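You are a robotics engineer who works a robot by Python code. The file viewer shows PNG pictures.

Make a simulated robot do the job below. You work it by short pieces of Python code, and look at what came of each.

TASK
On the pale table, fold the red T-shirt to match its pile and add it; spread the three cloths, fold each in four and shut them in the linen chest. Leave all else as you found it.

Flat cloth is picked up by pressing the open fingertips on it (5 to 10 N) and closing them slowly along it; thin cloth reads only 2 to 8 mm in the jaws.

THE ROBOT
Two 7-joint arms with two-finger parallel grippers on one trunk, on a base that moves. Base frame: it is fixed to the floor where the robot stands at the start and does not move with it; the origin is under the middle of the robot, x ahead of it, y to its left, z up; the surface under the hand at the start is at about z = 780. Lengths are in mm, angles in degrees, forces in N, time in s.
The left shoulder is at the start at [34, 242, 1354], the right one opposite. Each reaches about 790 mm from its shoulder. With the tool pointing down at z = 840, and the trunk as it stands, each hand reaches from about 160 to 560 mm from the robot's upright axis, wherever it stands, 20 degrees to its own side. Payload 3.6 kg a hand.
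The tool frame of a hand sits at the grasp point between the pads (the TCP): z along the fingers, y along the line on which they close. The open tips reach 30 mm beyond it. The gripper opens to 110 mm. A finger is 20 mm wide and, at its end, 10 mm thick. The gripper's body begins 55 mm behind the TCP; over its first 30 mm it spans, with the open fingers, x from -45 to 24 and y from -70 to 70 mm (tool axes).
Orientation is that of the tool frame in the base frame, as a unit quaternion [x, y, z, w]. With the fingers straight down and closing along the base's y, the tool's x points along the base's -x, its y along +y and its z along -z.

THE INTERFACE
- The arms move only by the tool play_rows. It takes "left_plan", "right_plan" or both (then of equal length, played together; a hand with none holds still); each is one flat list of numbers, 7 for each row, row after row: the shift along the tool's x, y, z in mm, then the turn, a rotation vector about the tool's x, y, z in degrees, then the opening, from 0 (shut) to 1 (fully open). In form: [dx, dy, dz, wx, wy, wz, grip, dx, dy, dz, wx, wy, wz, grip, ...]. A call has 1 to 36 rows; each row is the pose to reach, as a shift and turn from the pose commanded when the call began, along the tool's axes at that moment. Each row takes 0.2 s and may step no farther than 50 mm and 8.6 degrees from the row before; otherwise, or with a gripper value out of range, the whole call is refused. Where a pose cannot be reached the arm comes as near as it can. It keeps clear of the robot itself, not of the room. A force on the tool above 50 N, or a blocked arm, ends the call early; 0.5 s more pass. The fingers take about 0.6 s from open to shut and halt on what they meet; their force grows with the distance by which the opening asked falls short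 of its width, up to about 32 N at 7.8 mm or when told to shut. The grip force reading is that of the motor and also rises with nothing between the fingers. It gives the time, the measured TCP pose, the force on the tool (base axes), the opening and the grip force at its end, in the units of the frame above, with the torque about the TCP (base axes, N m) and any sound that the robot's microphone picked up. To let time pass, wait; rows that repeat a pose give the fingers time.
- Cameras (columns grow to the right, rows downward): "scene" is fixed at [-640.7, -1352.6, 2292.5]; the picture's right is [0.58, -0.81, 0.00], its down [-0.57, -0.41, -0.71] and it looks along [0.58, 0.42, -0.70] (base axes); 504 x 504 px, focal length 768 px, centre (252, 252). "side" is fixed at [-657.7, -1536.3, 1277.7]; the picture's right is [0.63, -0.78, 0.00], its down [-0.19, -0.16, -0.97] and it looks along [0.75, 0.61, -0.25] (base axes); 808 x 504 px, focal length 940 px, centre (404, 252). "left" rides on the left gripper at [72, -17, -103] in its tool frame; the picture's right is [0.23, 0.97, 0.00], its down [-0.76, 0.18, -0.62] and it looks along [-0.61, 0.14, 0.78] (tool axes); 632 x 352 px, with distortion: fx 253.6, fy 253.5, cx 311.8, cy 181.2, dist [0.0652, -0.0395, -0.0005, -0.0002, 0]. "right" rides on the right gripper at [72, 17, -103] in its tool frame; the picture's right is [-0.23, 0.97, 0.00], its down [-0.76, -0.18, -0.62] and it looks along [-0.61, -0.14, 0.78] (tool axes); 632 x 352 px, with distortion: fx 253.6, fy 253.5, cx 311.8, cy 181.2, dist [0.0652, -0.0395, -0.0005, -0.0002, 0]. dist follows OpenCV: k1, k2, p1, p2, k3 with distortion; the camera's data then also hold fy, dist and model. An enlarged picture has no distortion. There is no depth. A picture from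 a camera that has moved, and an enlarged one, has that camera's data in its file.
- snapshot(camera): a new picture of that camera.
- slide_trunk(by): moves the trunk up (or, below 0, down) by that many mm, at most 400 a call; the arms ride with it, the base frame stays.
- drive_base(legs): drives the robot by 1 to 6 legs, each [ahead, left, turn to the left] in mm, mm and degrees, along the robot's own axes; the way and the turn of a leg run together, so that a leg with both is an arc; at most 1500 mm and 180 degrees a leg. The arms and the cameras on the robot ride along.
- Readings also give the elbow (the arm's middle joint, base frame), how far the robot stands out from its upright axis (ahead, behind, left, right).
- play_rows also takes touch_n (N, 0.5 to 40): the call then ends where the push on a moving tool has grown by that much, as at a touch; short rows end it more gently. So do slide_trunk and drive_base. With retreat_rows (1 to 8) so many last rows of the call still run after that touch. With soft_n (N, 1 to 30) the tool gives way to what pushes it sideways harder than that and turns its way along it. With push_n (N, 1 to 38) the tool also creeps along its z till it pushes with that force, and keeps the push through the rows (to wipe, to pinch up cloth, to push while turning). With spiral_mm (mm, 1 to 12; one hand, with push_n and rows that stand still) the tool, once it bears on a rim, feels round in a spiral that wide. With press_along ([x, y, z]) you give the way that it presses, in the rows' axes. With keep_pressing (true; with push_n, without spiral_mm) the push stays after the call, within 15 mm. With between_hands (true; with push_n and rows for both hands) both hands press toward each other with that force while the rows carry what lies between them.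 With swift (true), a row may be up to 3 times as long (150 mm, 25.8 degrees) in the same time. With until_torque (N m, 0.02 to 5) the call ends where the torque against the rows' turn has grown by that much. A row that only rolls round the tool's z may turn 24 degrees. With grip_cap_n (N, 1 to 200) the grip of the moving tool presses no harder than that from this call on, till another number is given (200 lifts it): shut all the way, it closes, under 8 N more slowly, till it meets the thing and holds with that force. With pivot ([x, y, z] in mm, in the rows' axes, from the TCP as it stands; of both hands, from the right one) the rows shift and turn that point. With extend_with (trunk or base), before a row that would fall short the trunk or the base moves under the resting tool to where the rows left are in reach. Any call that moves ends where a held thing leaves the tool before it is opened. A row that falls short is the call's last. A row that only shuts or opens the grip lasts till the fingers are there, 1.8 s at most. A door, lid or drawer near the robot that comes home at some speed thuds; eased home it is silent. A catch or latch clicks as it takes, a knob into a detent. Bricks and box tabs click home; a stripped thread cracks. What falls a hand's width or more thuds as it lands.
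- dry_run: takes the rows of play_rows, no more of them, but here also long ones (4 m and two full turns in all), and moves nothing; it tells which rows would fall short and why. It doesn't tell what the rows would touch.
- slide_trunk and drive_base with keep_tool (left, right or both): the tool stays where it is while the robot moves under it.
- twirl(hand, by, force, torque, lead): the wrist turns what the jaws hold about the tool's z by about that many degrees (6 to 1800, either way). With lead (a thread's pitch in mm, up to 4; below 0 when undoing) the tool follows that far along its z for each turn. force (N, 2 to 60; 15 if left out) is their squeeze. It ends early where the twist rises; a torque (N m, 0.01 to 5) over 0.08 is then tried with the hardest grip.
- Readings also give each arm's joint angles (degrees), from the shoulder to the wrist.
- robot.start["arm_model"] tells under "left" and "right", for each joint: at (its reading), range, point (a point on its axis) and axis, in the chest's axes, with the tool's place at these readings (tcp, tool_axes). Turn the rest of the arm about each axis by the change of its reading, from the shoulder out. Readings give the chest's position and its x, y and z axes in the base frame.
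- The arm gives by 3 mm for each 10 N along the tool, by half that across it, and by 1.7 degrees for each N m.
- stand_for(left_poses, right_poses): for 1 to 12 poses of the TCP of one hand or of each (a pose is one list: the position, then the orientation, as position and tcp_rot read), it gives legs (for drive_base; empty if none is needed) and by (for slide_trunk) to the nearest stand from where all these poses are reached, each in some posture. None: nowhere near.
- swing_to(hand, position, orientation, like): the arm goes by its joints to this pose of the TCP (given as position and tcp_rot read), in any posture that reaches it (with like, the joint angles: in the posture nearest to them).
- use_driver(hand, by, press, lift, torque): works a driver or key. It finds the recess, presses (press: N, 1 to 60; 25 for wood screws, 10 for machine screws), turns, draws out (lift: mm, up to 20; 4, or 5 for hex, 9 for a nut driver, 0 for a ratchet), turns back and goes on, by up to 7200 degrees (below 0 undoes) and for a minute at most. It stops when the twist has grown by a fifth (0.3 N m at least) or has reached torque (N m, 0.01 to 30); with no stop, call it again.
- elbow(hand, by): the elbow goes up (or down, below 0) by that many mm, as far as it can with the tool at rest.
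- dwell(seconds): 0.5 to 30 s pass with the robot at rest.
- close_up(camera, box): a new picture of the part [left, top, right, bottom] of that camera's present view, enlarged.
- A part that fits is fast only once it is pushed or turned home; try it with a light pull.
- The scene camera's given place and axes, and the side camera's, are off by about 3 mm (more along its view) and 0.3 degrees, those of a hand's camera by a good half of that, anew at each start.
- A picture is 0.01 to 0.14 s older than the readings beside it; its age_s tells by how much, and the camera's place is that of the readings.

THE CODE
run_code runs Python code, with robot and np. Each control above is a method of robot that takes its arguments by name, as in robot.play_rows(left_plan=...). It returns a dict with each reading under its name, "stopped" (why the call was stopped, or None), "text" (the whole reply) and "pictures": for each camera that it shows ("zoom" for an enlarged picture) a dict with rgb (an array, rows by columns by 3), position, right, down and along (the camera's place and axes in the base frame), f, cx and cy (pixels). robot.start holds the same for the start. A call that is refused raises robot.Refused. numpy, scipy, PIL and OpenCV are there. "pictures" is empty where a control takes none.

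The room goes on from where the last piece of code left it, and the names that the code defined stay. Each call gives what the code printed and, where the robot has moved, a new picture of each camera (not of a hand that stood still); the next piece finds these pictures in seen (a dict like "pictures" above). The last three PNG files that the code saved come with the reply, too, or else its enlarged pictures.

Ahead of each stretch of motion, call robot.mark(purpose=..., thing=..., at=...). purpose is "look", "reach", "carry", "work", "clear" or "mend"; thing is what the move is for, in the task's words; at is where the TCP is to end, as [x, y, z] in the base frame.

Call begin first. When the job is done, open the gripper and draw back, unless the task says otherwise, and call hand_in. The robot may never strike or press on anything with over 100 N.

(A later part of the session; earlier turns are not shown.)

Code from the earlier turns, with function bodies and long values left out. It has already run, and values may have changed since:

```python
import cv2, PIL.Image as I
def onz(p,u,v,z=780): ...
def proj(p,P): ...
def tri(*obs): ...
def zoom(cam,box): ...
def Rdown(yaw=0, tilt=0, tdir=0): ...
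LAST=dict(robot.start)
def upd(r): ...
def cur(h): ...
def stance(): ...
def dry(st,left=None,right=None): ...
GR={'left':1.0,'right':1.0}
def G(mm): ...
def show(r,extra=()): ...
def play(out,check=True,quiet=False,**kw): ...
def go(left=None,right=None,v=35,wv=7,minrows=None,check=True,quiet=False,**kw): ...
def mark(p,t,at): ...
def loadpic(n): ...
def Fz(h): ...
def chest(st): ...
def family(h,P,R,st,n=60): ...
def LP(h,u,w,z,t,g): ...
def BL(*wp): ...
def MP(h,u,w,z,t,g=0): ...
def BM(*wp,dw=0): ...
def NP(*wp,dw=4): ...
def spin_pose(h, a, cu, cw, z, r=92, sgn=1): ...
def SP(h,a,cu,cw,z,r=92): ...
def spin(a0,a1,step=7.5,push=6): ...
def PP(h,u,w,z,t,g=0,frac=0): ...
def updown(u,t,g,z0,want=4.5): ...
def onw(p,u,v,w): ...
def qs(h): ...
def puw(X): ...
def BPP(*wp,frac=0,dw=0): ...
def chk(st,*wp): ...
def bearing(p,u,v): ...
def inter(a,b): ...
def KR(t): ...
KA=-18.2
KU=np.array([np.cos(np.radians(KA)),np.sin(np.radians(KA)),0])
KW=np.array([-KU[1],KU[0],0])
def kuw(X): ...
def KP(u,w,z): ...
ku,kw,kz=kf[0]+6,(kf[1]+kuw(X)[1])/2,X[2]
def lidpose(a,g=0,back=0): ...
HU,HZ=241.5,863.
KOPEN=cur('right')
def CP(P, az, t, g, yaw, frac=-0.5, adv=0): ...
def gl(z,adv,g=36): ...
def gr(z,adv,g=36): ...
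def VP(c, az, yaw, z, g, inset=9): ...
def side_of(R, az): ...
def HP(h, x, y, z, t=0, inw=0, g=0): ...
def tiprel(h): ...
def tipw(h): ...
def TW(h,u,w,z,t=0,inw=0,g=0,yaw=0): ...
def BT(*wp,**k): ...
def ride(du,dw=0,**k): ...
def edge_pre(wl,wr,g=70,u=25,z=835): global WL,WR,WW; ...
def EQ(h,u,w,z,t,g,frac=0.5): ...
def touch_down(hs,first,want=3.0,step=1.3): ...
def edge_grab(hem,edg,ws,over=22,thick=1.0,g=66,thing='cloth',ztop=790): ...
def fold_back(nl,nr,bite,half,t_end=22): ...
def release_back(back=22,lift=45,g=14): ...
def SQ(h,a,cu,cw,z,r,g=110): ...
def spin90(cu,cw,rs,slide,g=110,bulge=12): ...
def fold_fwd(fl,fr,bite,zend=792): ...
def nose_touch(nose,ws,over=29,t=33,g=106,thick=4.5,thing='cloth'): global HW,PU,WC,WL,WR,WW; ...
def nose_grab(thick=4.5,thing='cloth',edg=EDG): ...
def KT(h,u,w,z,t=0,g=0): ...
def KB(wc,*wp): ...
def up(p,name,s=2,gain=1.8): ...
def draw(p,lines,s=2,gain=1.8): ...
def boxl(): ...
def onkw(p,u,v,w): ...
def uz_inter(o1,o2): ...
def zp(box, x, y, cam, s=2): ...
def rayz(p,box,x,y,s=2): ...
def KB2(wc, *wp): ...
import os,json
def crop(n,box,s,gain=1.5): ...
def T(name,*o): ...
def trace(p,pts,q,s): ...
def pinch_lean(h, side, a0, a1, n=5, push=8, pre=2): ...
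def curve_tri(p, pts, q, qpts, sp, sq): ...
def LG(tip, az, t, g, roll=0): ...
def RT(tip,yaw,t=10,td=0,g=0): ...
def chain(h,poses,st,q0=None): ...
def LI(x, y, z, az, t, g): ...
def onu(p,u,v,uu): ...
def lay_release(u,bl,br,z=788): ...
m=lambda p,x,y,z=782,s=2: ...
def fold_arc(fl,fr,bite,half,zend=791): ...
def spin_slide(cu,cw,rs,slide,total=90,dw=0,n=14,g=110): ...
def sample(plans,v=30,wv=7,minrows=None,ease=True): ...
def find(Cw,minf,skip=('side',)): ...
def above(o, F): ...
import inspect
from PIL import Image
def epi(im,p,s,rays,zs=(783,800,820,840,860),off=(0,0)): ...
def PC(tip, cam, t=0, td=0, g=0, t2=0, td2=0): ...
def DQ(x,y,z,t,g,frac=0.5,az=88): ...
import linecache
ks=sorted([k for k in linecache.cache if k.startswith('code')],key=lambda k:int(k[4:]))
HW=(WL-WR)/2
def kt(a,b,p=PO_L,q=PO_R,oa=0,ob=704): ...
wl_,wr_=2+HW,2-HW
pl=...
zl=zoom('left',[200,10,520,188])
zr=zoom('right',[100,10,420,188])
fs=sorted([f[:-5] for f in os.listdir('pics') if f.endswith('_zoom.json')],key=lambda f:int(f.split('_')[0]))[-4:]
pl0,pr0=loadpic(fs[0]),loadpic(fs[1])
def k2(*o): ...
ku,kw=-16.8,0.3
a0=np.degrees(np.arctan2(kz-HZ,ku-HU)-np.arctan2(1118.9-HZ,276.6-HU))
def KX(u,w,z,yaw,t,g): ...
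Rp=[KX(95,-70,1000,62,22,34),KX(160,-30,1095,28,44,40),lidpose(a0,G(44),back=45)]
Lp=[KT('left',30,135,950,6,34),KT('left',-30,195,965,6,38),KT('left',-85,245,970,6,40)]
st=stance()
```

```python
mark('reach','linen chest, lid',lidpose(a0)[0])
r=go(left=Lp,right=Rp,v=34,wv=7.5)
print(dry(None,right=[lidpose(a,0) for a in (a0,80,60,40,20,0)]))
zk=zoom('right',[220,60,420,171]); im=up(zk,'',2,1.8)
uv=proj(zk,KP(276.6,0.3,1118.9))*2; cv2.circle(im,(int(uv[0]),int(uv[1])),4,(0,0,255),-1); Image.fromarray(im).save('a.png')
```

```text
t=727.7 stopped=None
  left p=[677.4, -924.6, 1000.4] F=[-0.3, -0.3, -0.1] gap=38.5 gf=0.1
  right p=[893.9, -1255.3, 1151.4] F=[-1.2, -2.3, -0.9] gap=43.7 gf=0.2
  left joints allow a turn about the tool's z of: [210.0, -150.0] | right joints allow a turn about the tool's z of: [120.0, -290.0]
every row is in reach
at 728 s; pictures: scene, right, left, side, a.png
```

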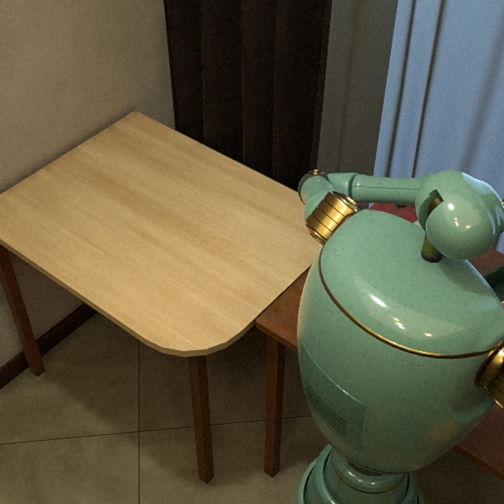

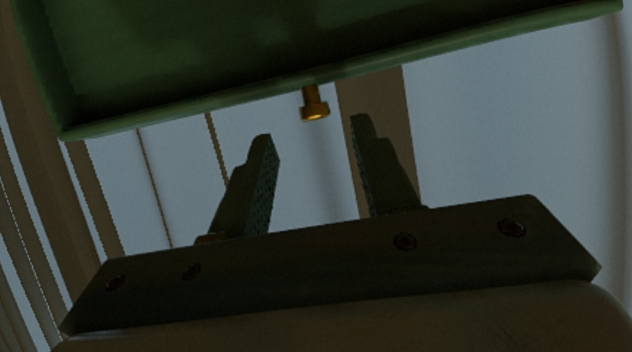

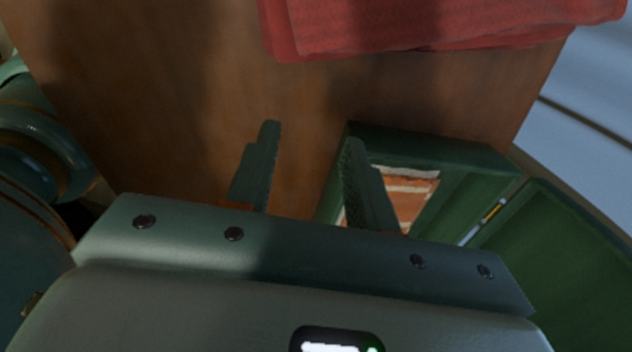

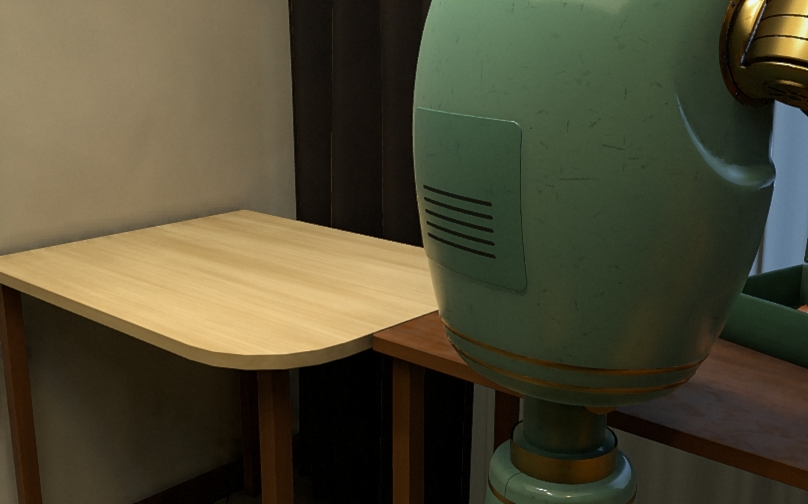

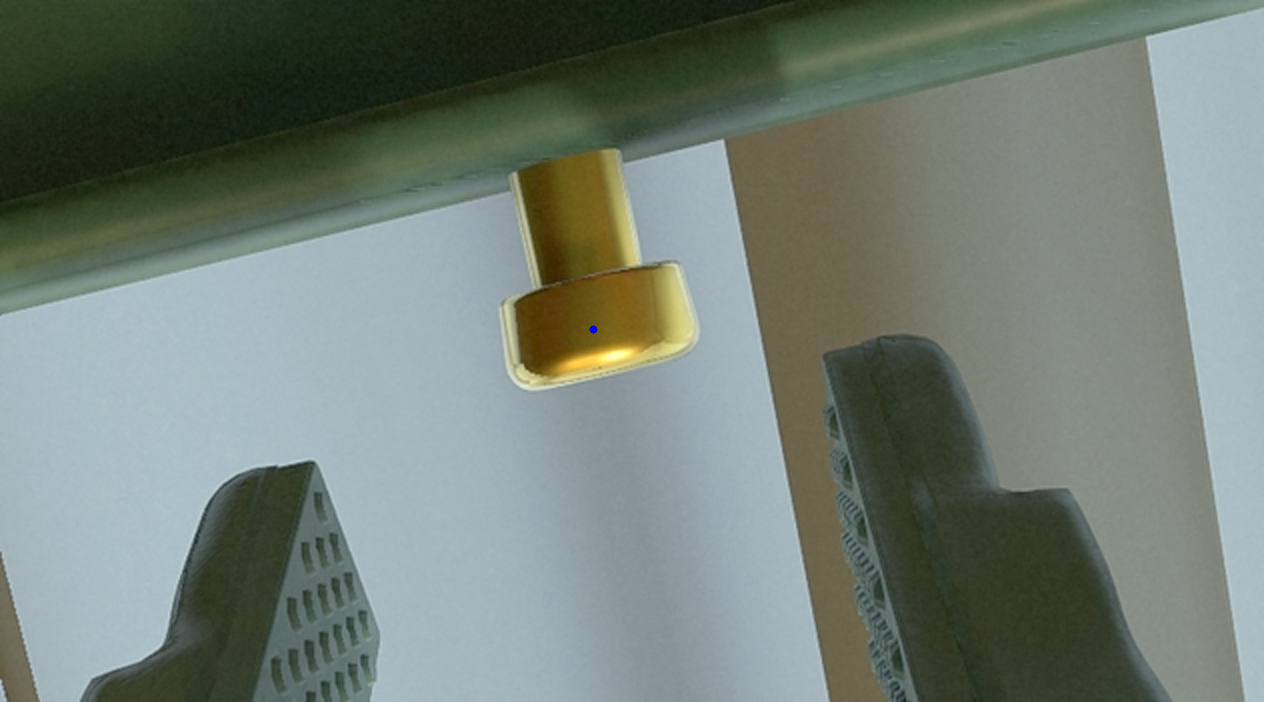

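```python
kw=-0.3
mark('reach','linen chest, lid',lidpose(a0)[0])
go(right=[lidpose(a0,G(42),back=14),lidpose(a0,G(38))],v=[24,12],quiet=True)
r=upd(robot.play_rows(right_plan=[0,0,0,0,0,0,0],grip_cap_n=9)); GR['right']=0; show(r)
if 14<r['right_finger_gap']<24:
    mark('work','linen chest, lid',lidpose(0)[0])
    r=play({'right':[lidpose(a) for a in (93.5,90,85,79,73,68,63,60)]})
    print(r['right_mean force'] if 'right_mean force' in r else '',r['text'][-300:])
```

```text
t=730.6 stopped=None
  left p=[677.4, -924.7, 1000.3] F=[-0.5, -0.2, -0.2] gap=38.5 gf=0.1
  right p=[931.2, -1266.1, 1129.3] F=[-1.4, -2.3, -0.9] gap=21.1 gf=8.5
  right joints allow a turn about the tool's z of: [130.0, -280.0]
t=732.7 stopped=None
  left p=[677.1, -924.2, 1000.4] F=[-0.2, -0.2, -0.2] gap=38.5 gf=0.0
  right p=[786.3, -1217.4, 1105.3] F=[-1.8, 1.4, 1.5] gap=21.1 gf=8.4
  right joints allow a turn about the tool's z of: [70.0, -300.0]
  the tool's z of: [70.0, -300.0]
trunk travel left (down, up): [-364.0, 399.0]
robot x, y, heading: [263.4, -1034.6, -18.0]
stands out: [590.0, 320.0, 550.0, 300.0]
chest position: [292.2, -1044.9, 1250.5]
chest axes: [[0.9457, -0.3103, -0.0962], [0.3117, 0.9502, -0.0005], [0.0915, -0.0295, 0.9954]]
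at 733 s; pictures: scene, right, side
```

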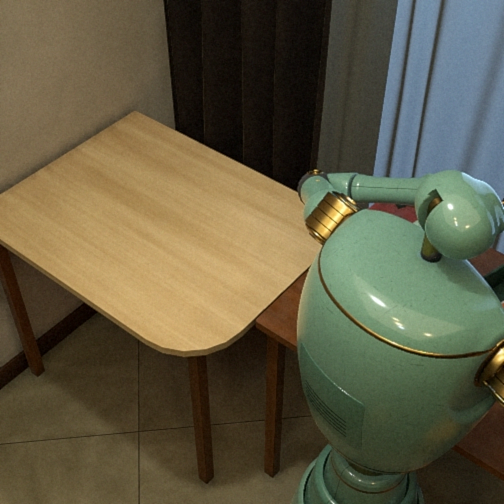

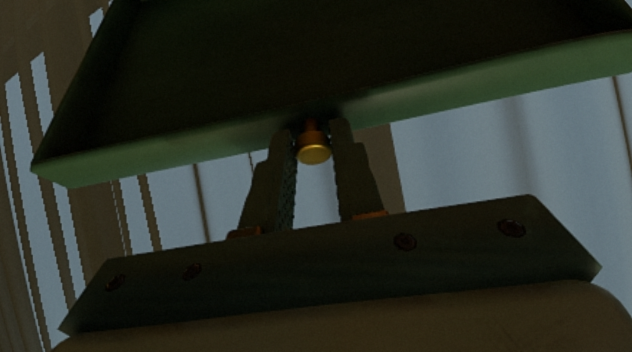

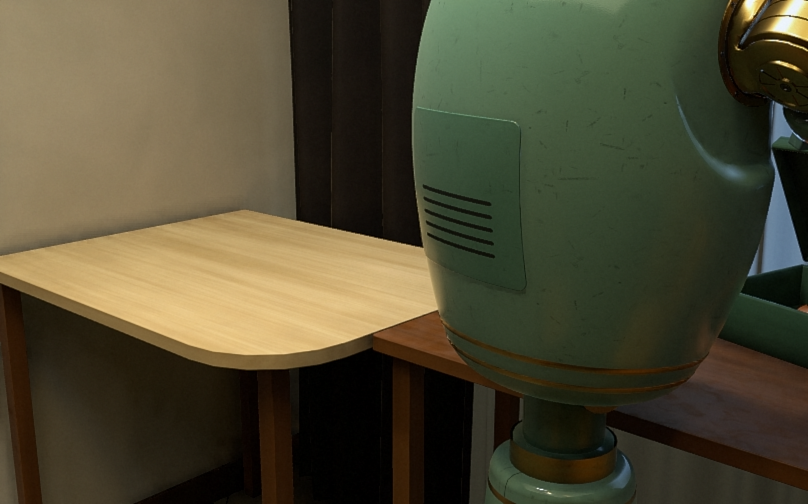

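```python
r=play({'right':[lidpose(a) for a in (57,51,44,37,30,23,17,12,8,5,3)]})
zk=zoom('right',[120,20,520,242]); Image.fromarray(up(zk,'',2,1.8)).save('a.png')
```

```text
t=735.4 stopped=None
  left p=[677.3, -924.3, 1000.4] F=[-0.3, 0.0, -0.3] gap=38.5 gf=0.1
  right p=[657.8, -1177.1, 905.1] F=[-1.9, 0.8, -1.8] gap=21.1 gf=8.8
  right joints allow a turn about the tool's z of: [60.0, -330.0]
at 735 s; pictures: scene, right, side, a.png
```

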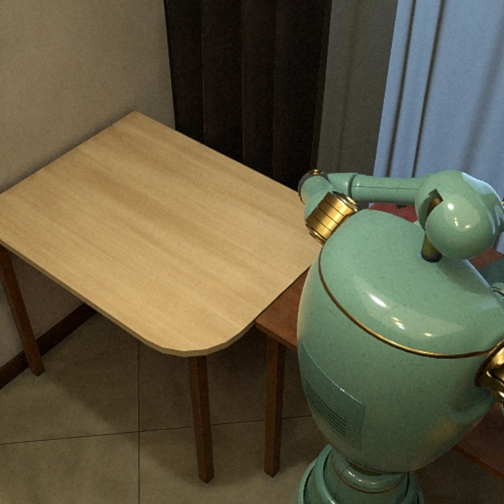

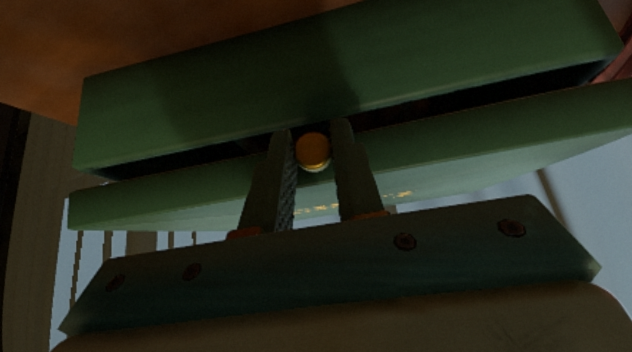

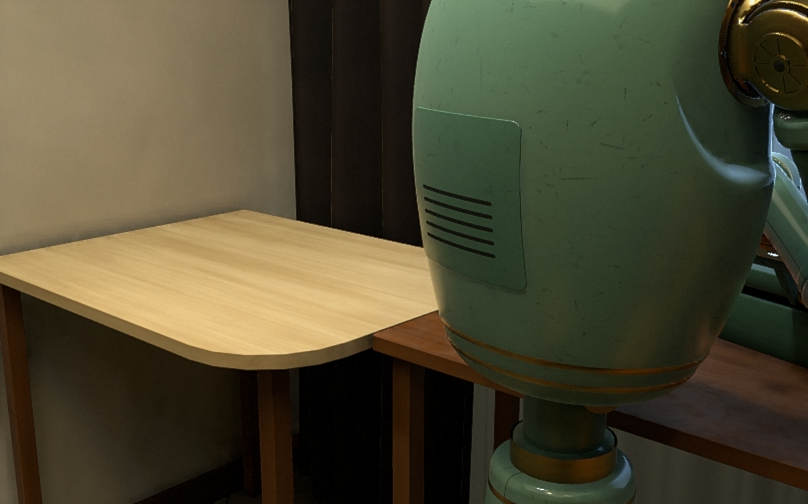

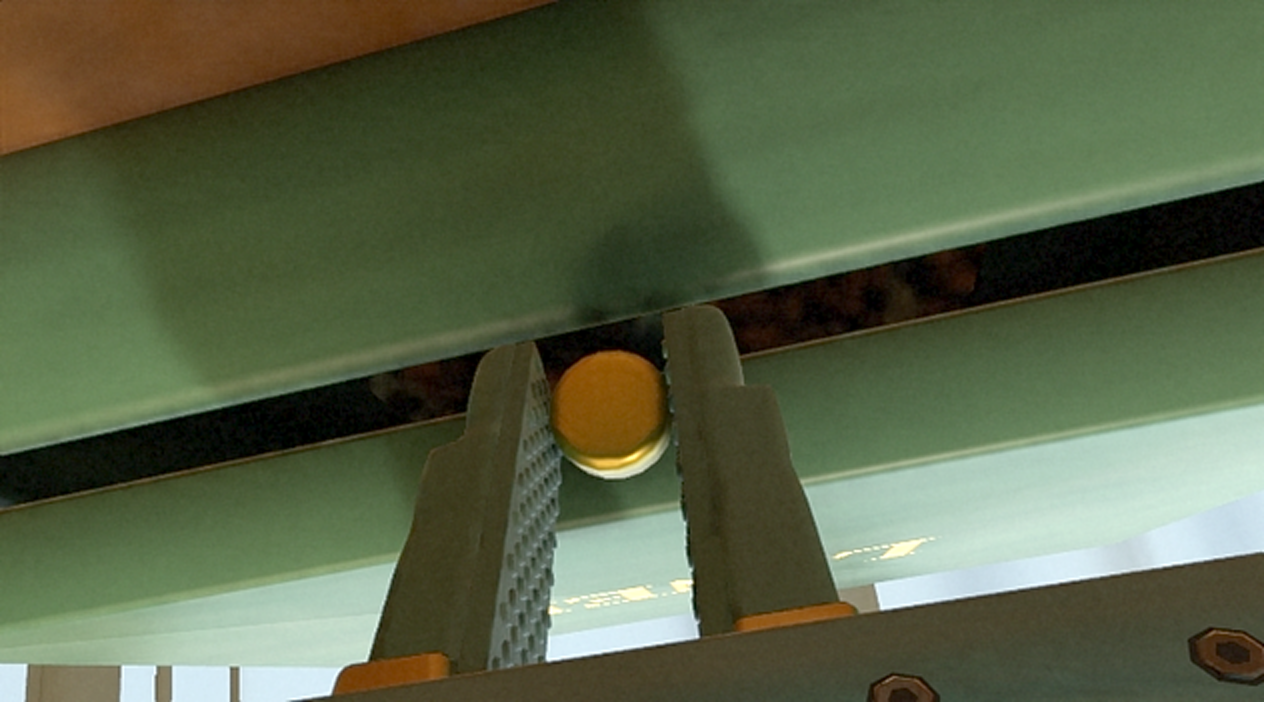

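```python
r=play({'right':[lidpose(a) for a in (2.3,1.5,0.8,0.3,-0.2,-0.6,-1.0,-1.4)]},touch_n=3.5)
print(r['text'][:600])
zk=zoom('right',[120,20,520,242]); Image.fromarray(up(zk,'',2,1.8)).save('a.png')
```

```text
t=736.4 stopped=stopped in row 3 (right hand): the force on the tool changed by as much as was asked; the commanded pose now lies on the row's line, as far along as the tool got
  left p=[677.1, -924.4, 1000.5] F=[-0.3, 0.0, 0.0] gap=38.5 gf=0.0
  right p=[657.7, -1176.9, 902.1] F=[-3.5, 0.4, -2.3] gap=21.1 gf=8.3
  right joints allow a turn about the tool's z of: [60.0, -330.0] | stopped in row 3 (right hand): the force on the tool changed by as much as was asked; the commanded pose now lies on the row's line, as far along as the tool got
time: 736.4
left_position: [677.1, -924.4, 1000.5]
left_tcp_rot: [0.809, 0.586, 0.031, 0.044]
left_wrist_force: [-0.3, 0.0, 0.0]
left_moment: [0.03, -0.04, -0.01]
left_finger_gap: 38.5
left_gripper_force: 0.0
left_joint angles: [45.6, 51.9, -45.5, 132.9, 115.0, -136.4, 25.2]
left_elbow: [601.9, -647.9, 1101.8]
right_position: [657.7, -1176.9, 902.1]
right_tcp_rot: [0.151, 0.94, -0.05, 0.301]
right_wrist_force: [-3.5, 0.4, -2.3]
right_moment: [0.17, -0.01, 0.12]
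right_finger_gap: 21.1
right_gripper_force: 8.3
right_joint angles: [27.6, 6.8, -57.6, 109.1, 32.3, -118.6, 96.8]
right_elbow: [356.9,
at 736 s; pictures: scene, right, side, a.png
```

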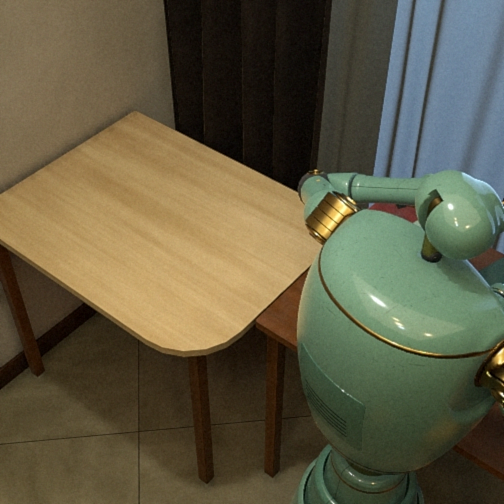

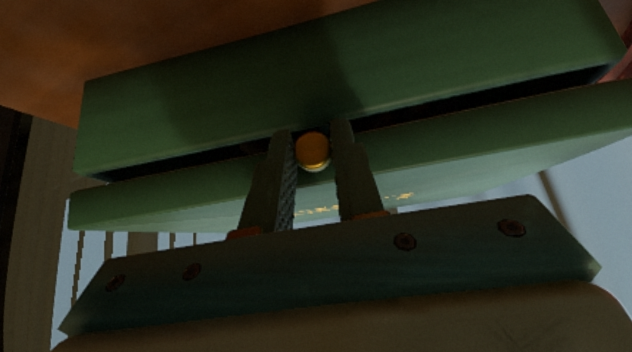

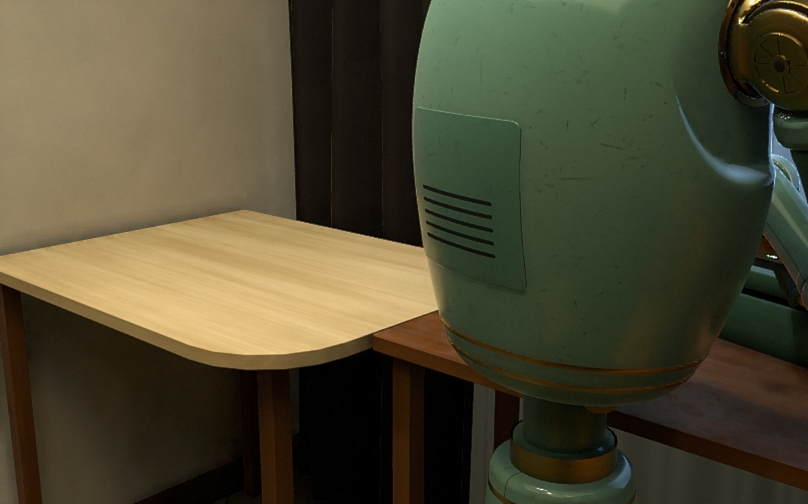

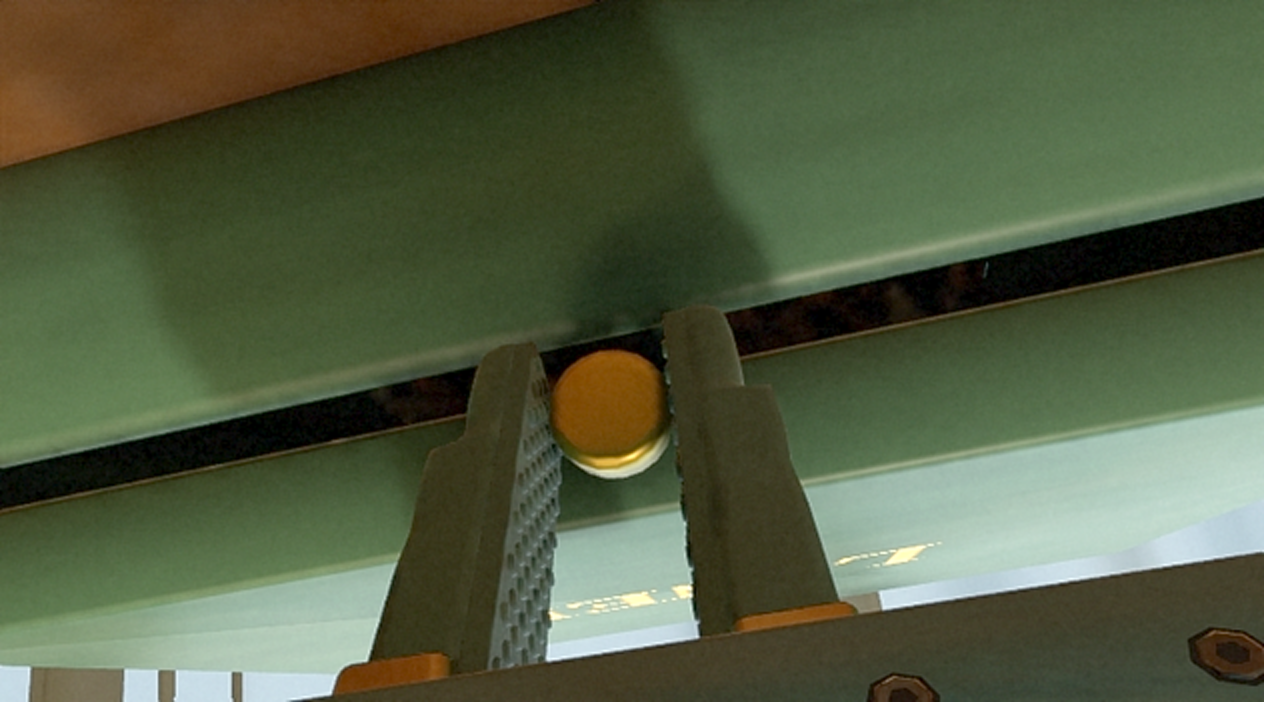

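```python
P_,R_=cur('right')
r=play({'right':[(P_-KU*min(1.0,k*0.5)+[0,0,-d],R_,0) for k,d in enumerate((1.5,4,6.5,8.5,10,11,11.5,11.5),1)]})
print(r.get('right_mean force'),[l for l in r['text'].splitlines() if 'sound' in l.lower() or 'heard' in l.lower()])
zk=zoom('right',[120,20,520,242]); Image.fromarray(up(zk,'',2,1.8)).save('a.png')
```

```text
t=738.0 stopped=None
  left p=[677.2, -924.4, 1000.4] F=[0.1, -0.2, -0.3] gap=38.5 gf=0.0
  right p=[657.0, -1176.9, 891.0] F=[-3.1, 0.7, -2.0] gap=21.1 gf=8.4
  right joints allow a turn about the tool's z of: [60.0, -330.0]
None []
at 738 s; pictures: scene, right, side, a.png
```

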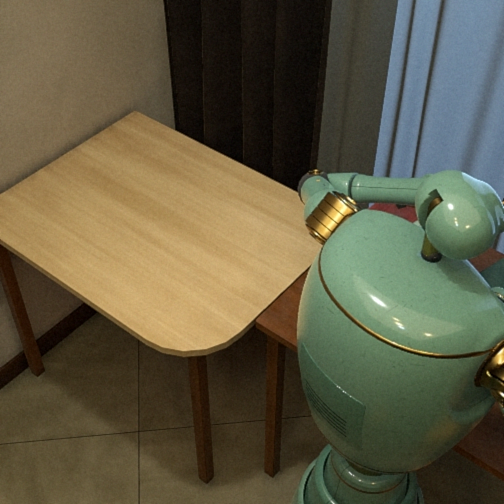

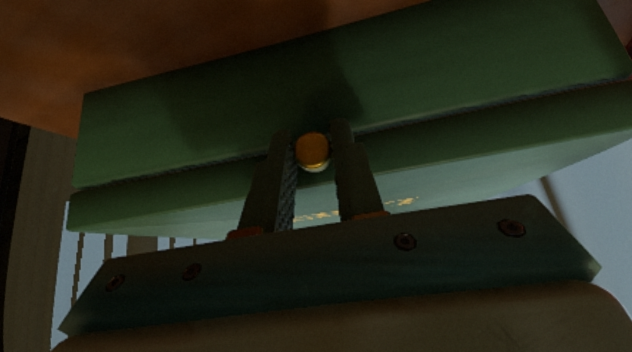

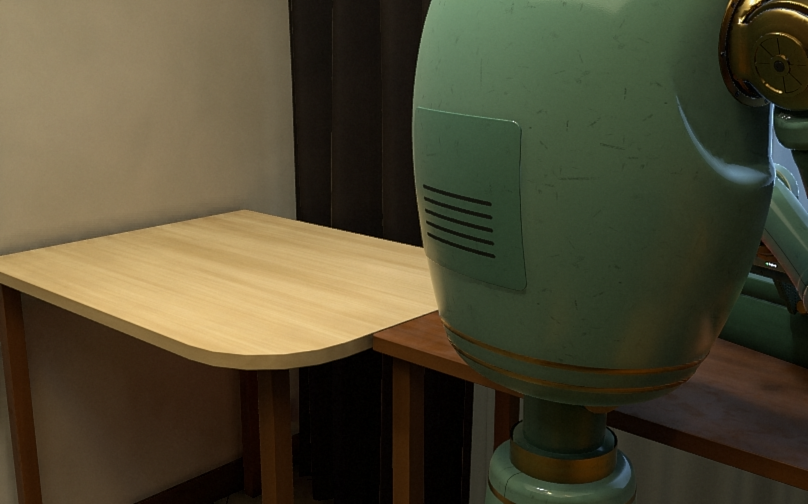

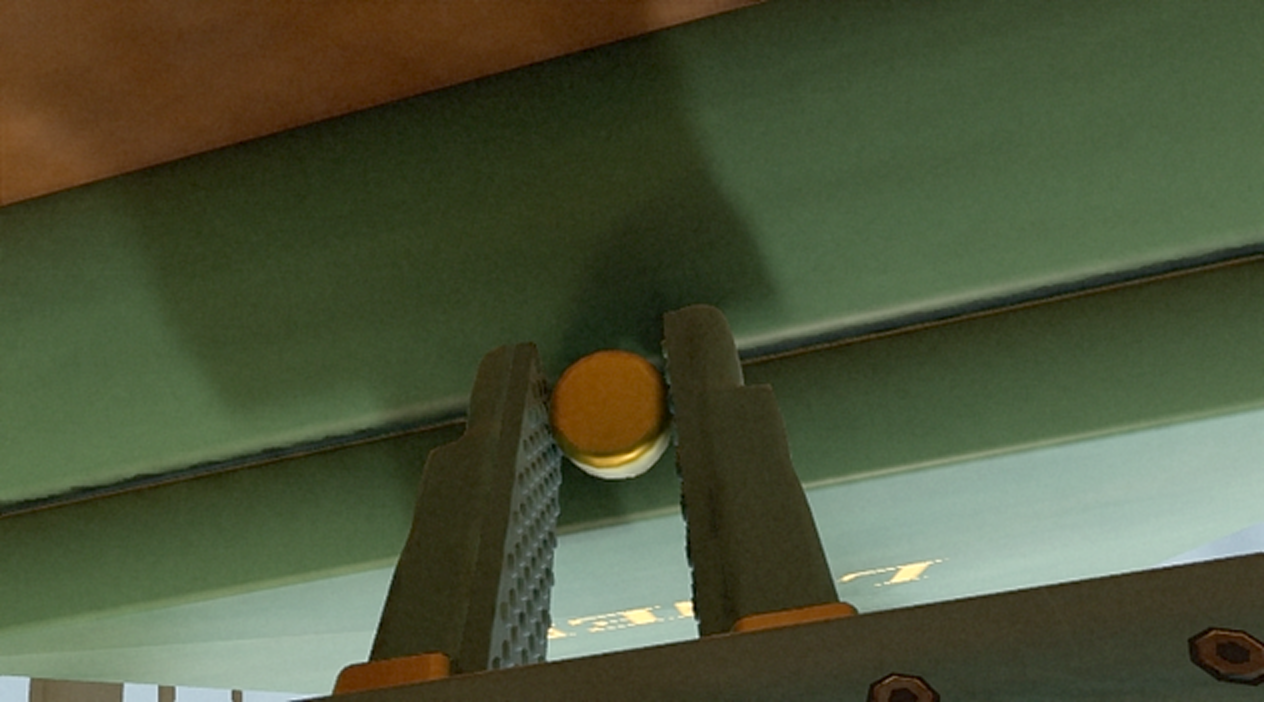

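```python
P_,R_=cur('right')
r=play({'right':[(P_+[0,0,-d],R_,0) for d in (1.2,2.5,3.5,4.2,4.2)]})
zk=zoom('right',[120,20,520,242]); Image.fromarray(up(zk,'',2,1.8)).save('a.png')
```

```text
t=739.1 stopped=None
  left p=[676.4, -924.5, 1000.5] F=[-0.1, -0.1, -0.3] gap=38.5 gf=0.0
  right p=[657.1, -1177.0, 888.9] F=[-4.6, -1.1, 4.7] gap=21.1 gf=8.8
  right joints allow a turn about the tool's z of: [70.0, -330.0]
at 739 s; pictures: scene, side, a.png
```

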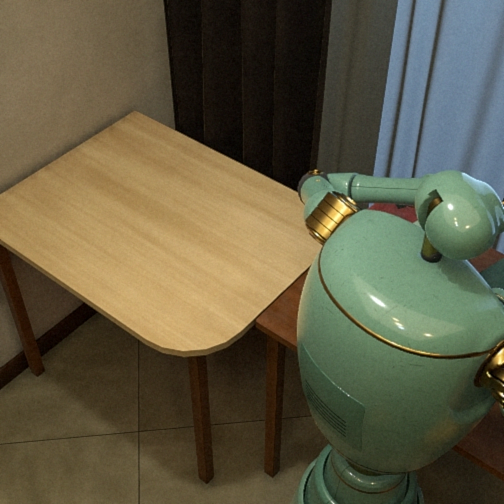

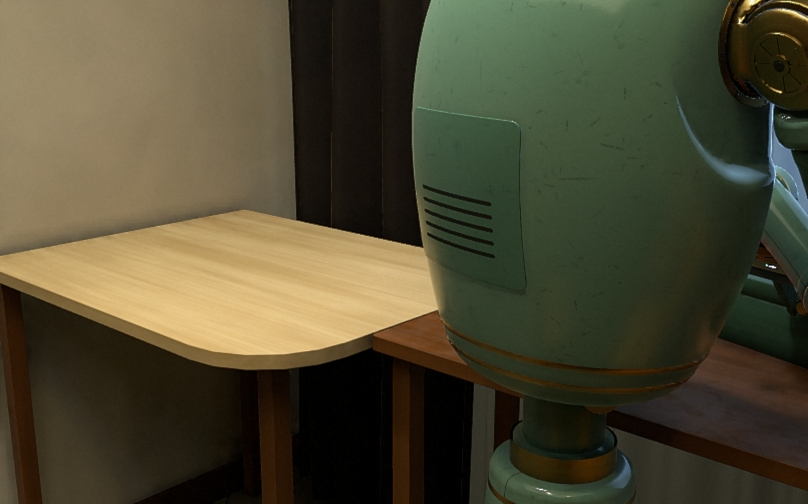

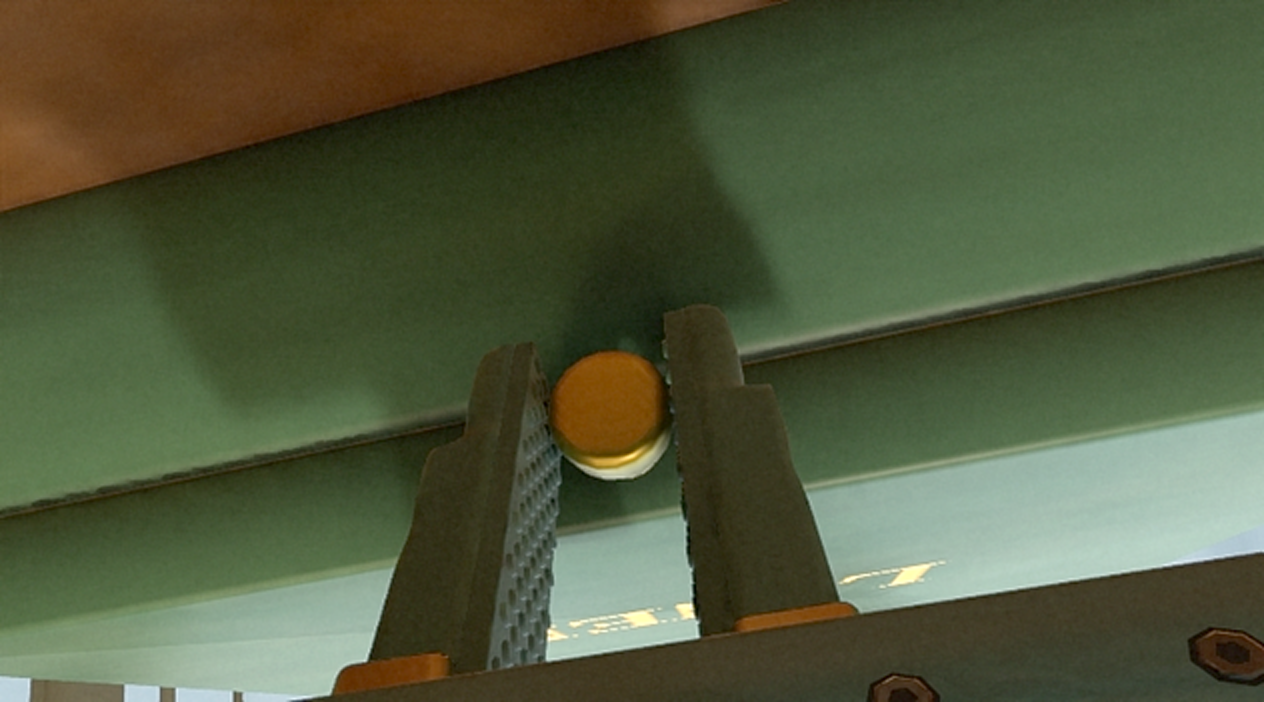

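```python
P_,R_=cur('right')
mark('clear','linen chest, lid',P_+R_.apply([0,0,-70])+[0,0,30])
r=upd(robot.play_rows(right_plan=[0,0,0,0,0,0,G(50)],grip_cap_n=200)); GR['right']=G(50)
r=go(right=[(P_+R_.apply([0,0,-35]),R_,G(55)),(P_+R_.apply([0,0,-70])+[0,0,30]-KW*20,R_,G(60))],v=[22,30])
mark('clear','linen chest',cur('right')[0]-KU*260)
r=upd(robot.drive_base(legs=[[-260,0,0]])); show(r); print(r['robot x, y, heading'])
zs2=zoom('side',[470,190,808,400]); Image.fromarray(up(zs2,'',1.5,1.7)).save('a.png')
```

```text
t=741.7 stopped=None
  left p=[677.3, -924.7, 1000.4] F=[-0.3, -0.3, -0.2] gap=38.5 gf=0.1
  right p=[612.6, -1183.7, 974.1] F=[-0.2, -1.3, -1.2] gap=59.2 gf=0.1
  right joints allow a turn about the tool's z of: [30.0, -330.0]
t=743.9 stopped=None
  left p=[428.8, -843.0, 1000.7] F=[-0.6, 0.0, -0.1] gap=38.5 gf=0.0
  right p=[364.2, -1102.0, 974.3] F=[-0.5, -1.6, -0.4] gap=59.2 gf=0.0
[13.5, -952.0, -18.3]
at 744 s; pictures: scene, right, left, side, a.png
```

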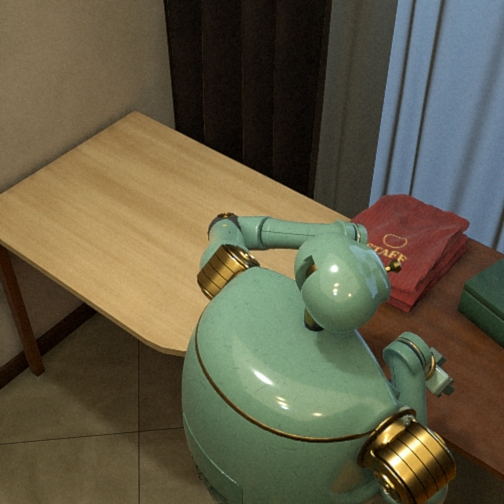

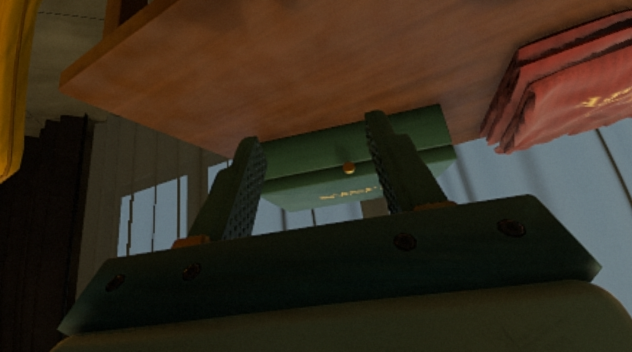

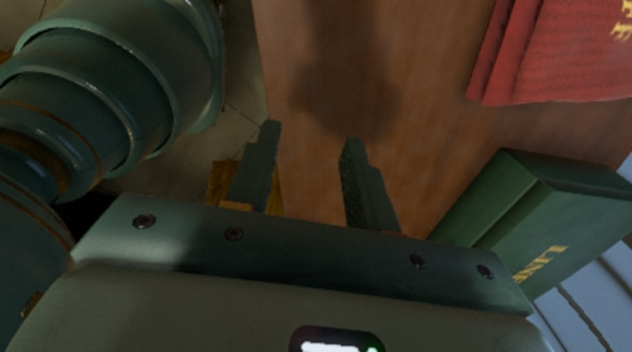

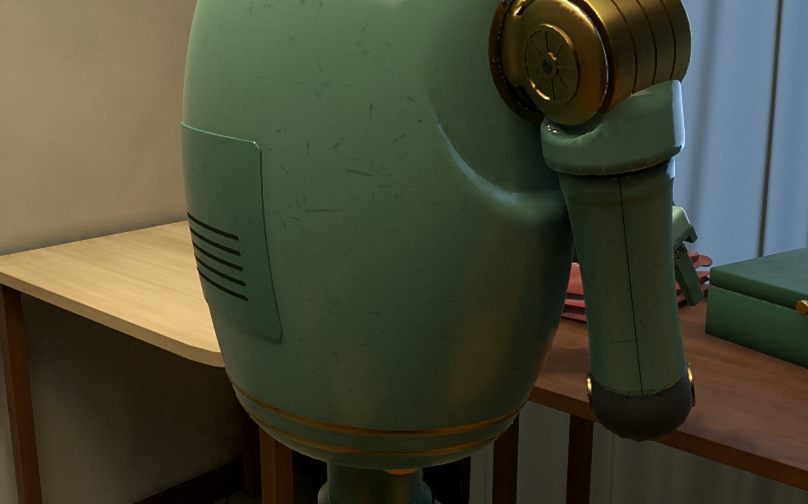

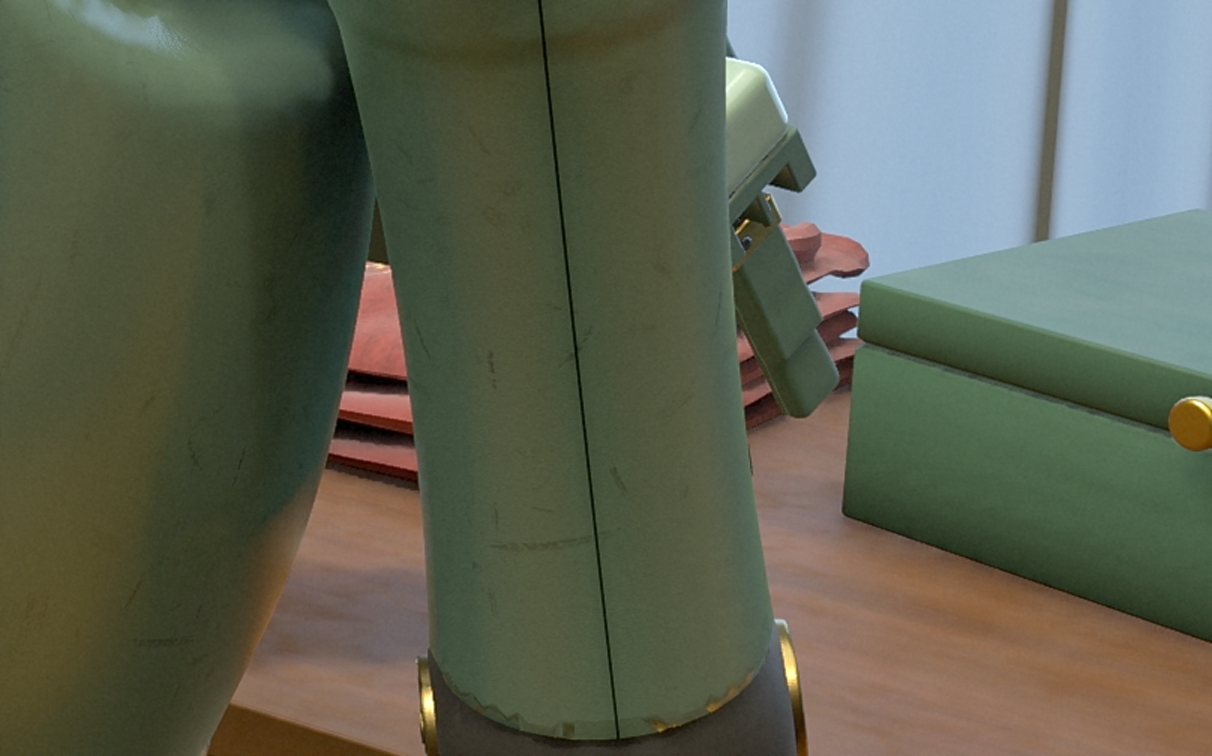

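```python
s0=robot.start['pictures']
a=np.hstack([s0['scene']['rgb'],seen['scene']['rgb']]); Image.fromarray(cv2.resize(a,None,fx=1.5,fy=1.5,interpolation=cv2.INTER_CUBIC)).save('a.png')
b=np.hstack([s0['side']['rgb'][220:400,620:808],seen['side']['rgb'][220:400,620:808]]); Image.fromarray(cv2.resize(b,None,fx=4,fy=4,interpolation=cv2.INTER_CUBIC)).save('b.png')
zf=zoom('right',[240,20,632,238]); Image.fromarray(up(zf,'',2,1.9)[::-1,::-1]).save('c.png')
print([k for k in LAST if 'leant' in k or 'sound' in k])
```

```text
['the left forearm leant on something, up to 24 N', 'the left forearm leant on something, up to 11 N']
at 744 s; pictures: a.png, b.png, c.png
```

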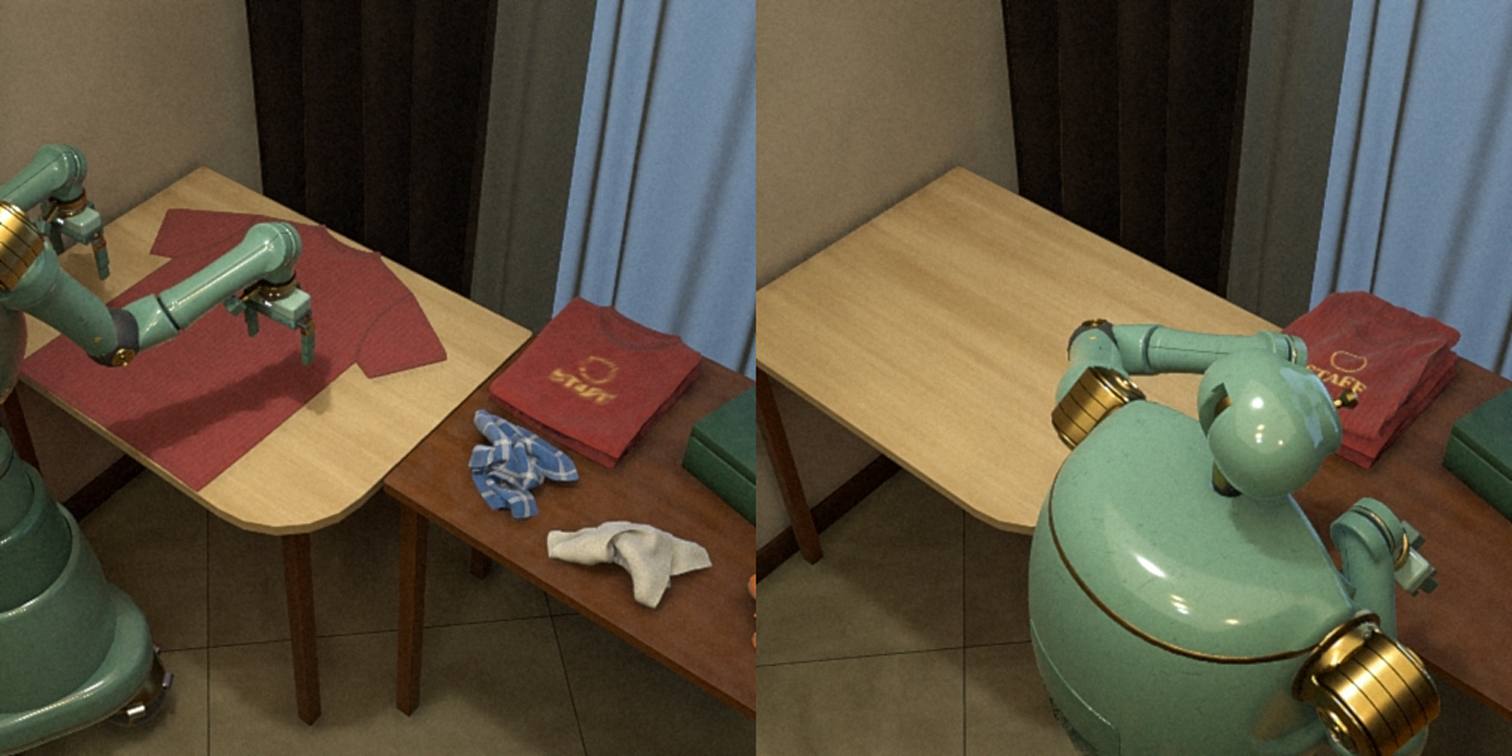

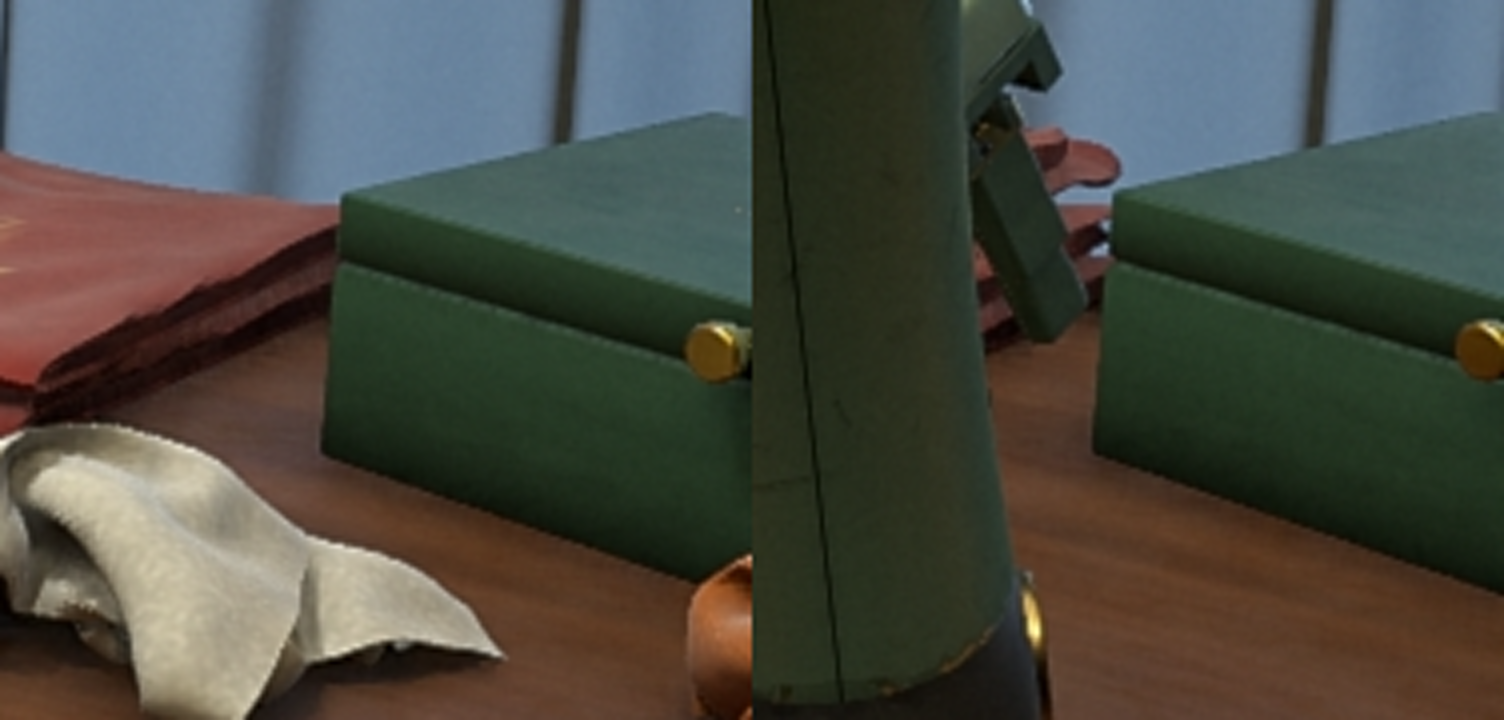

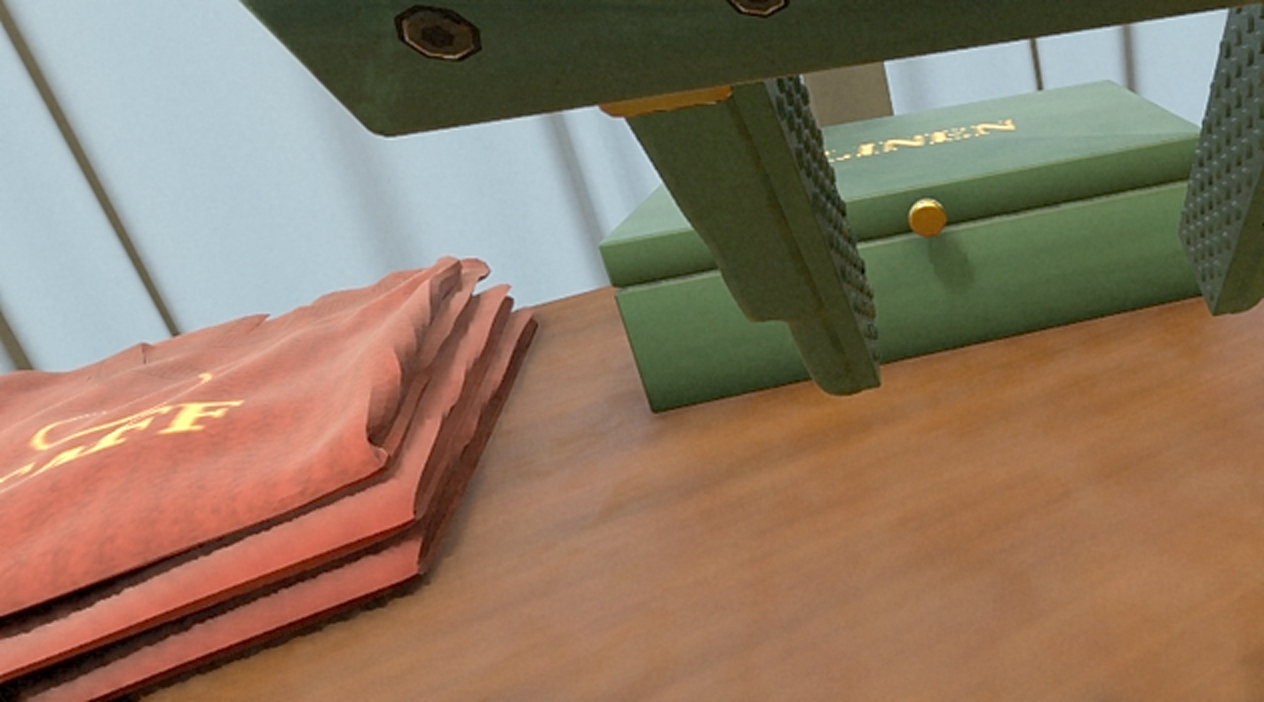

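Request:
hand_in()

```text
Handed in.
```

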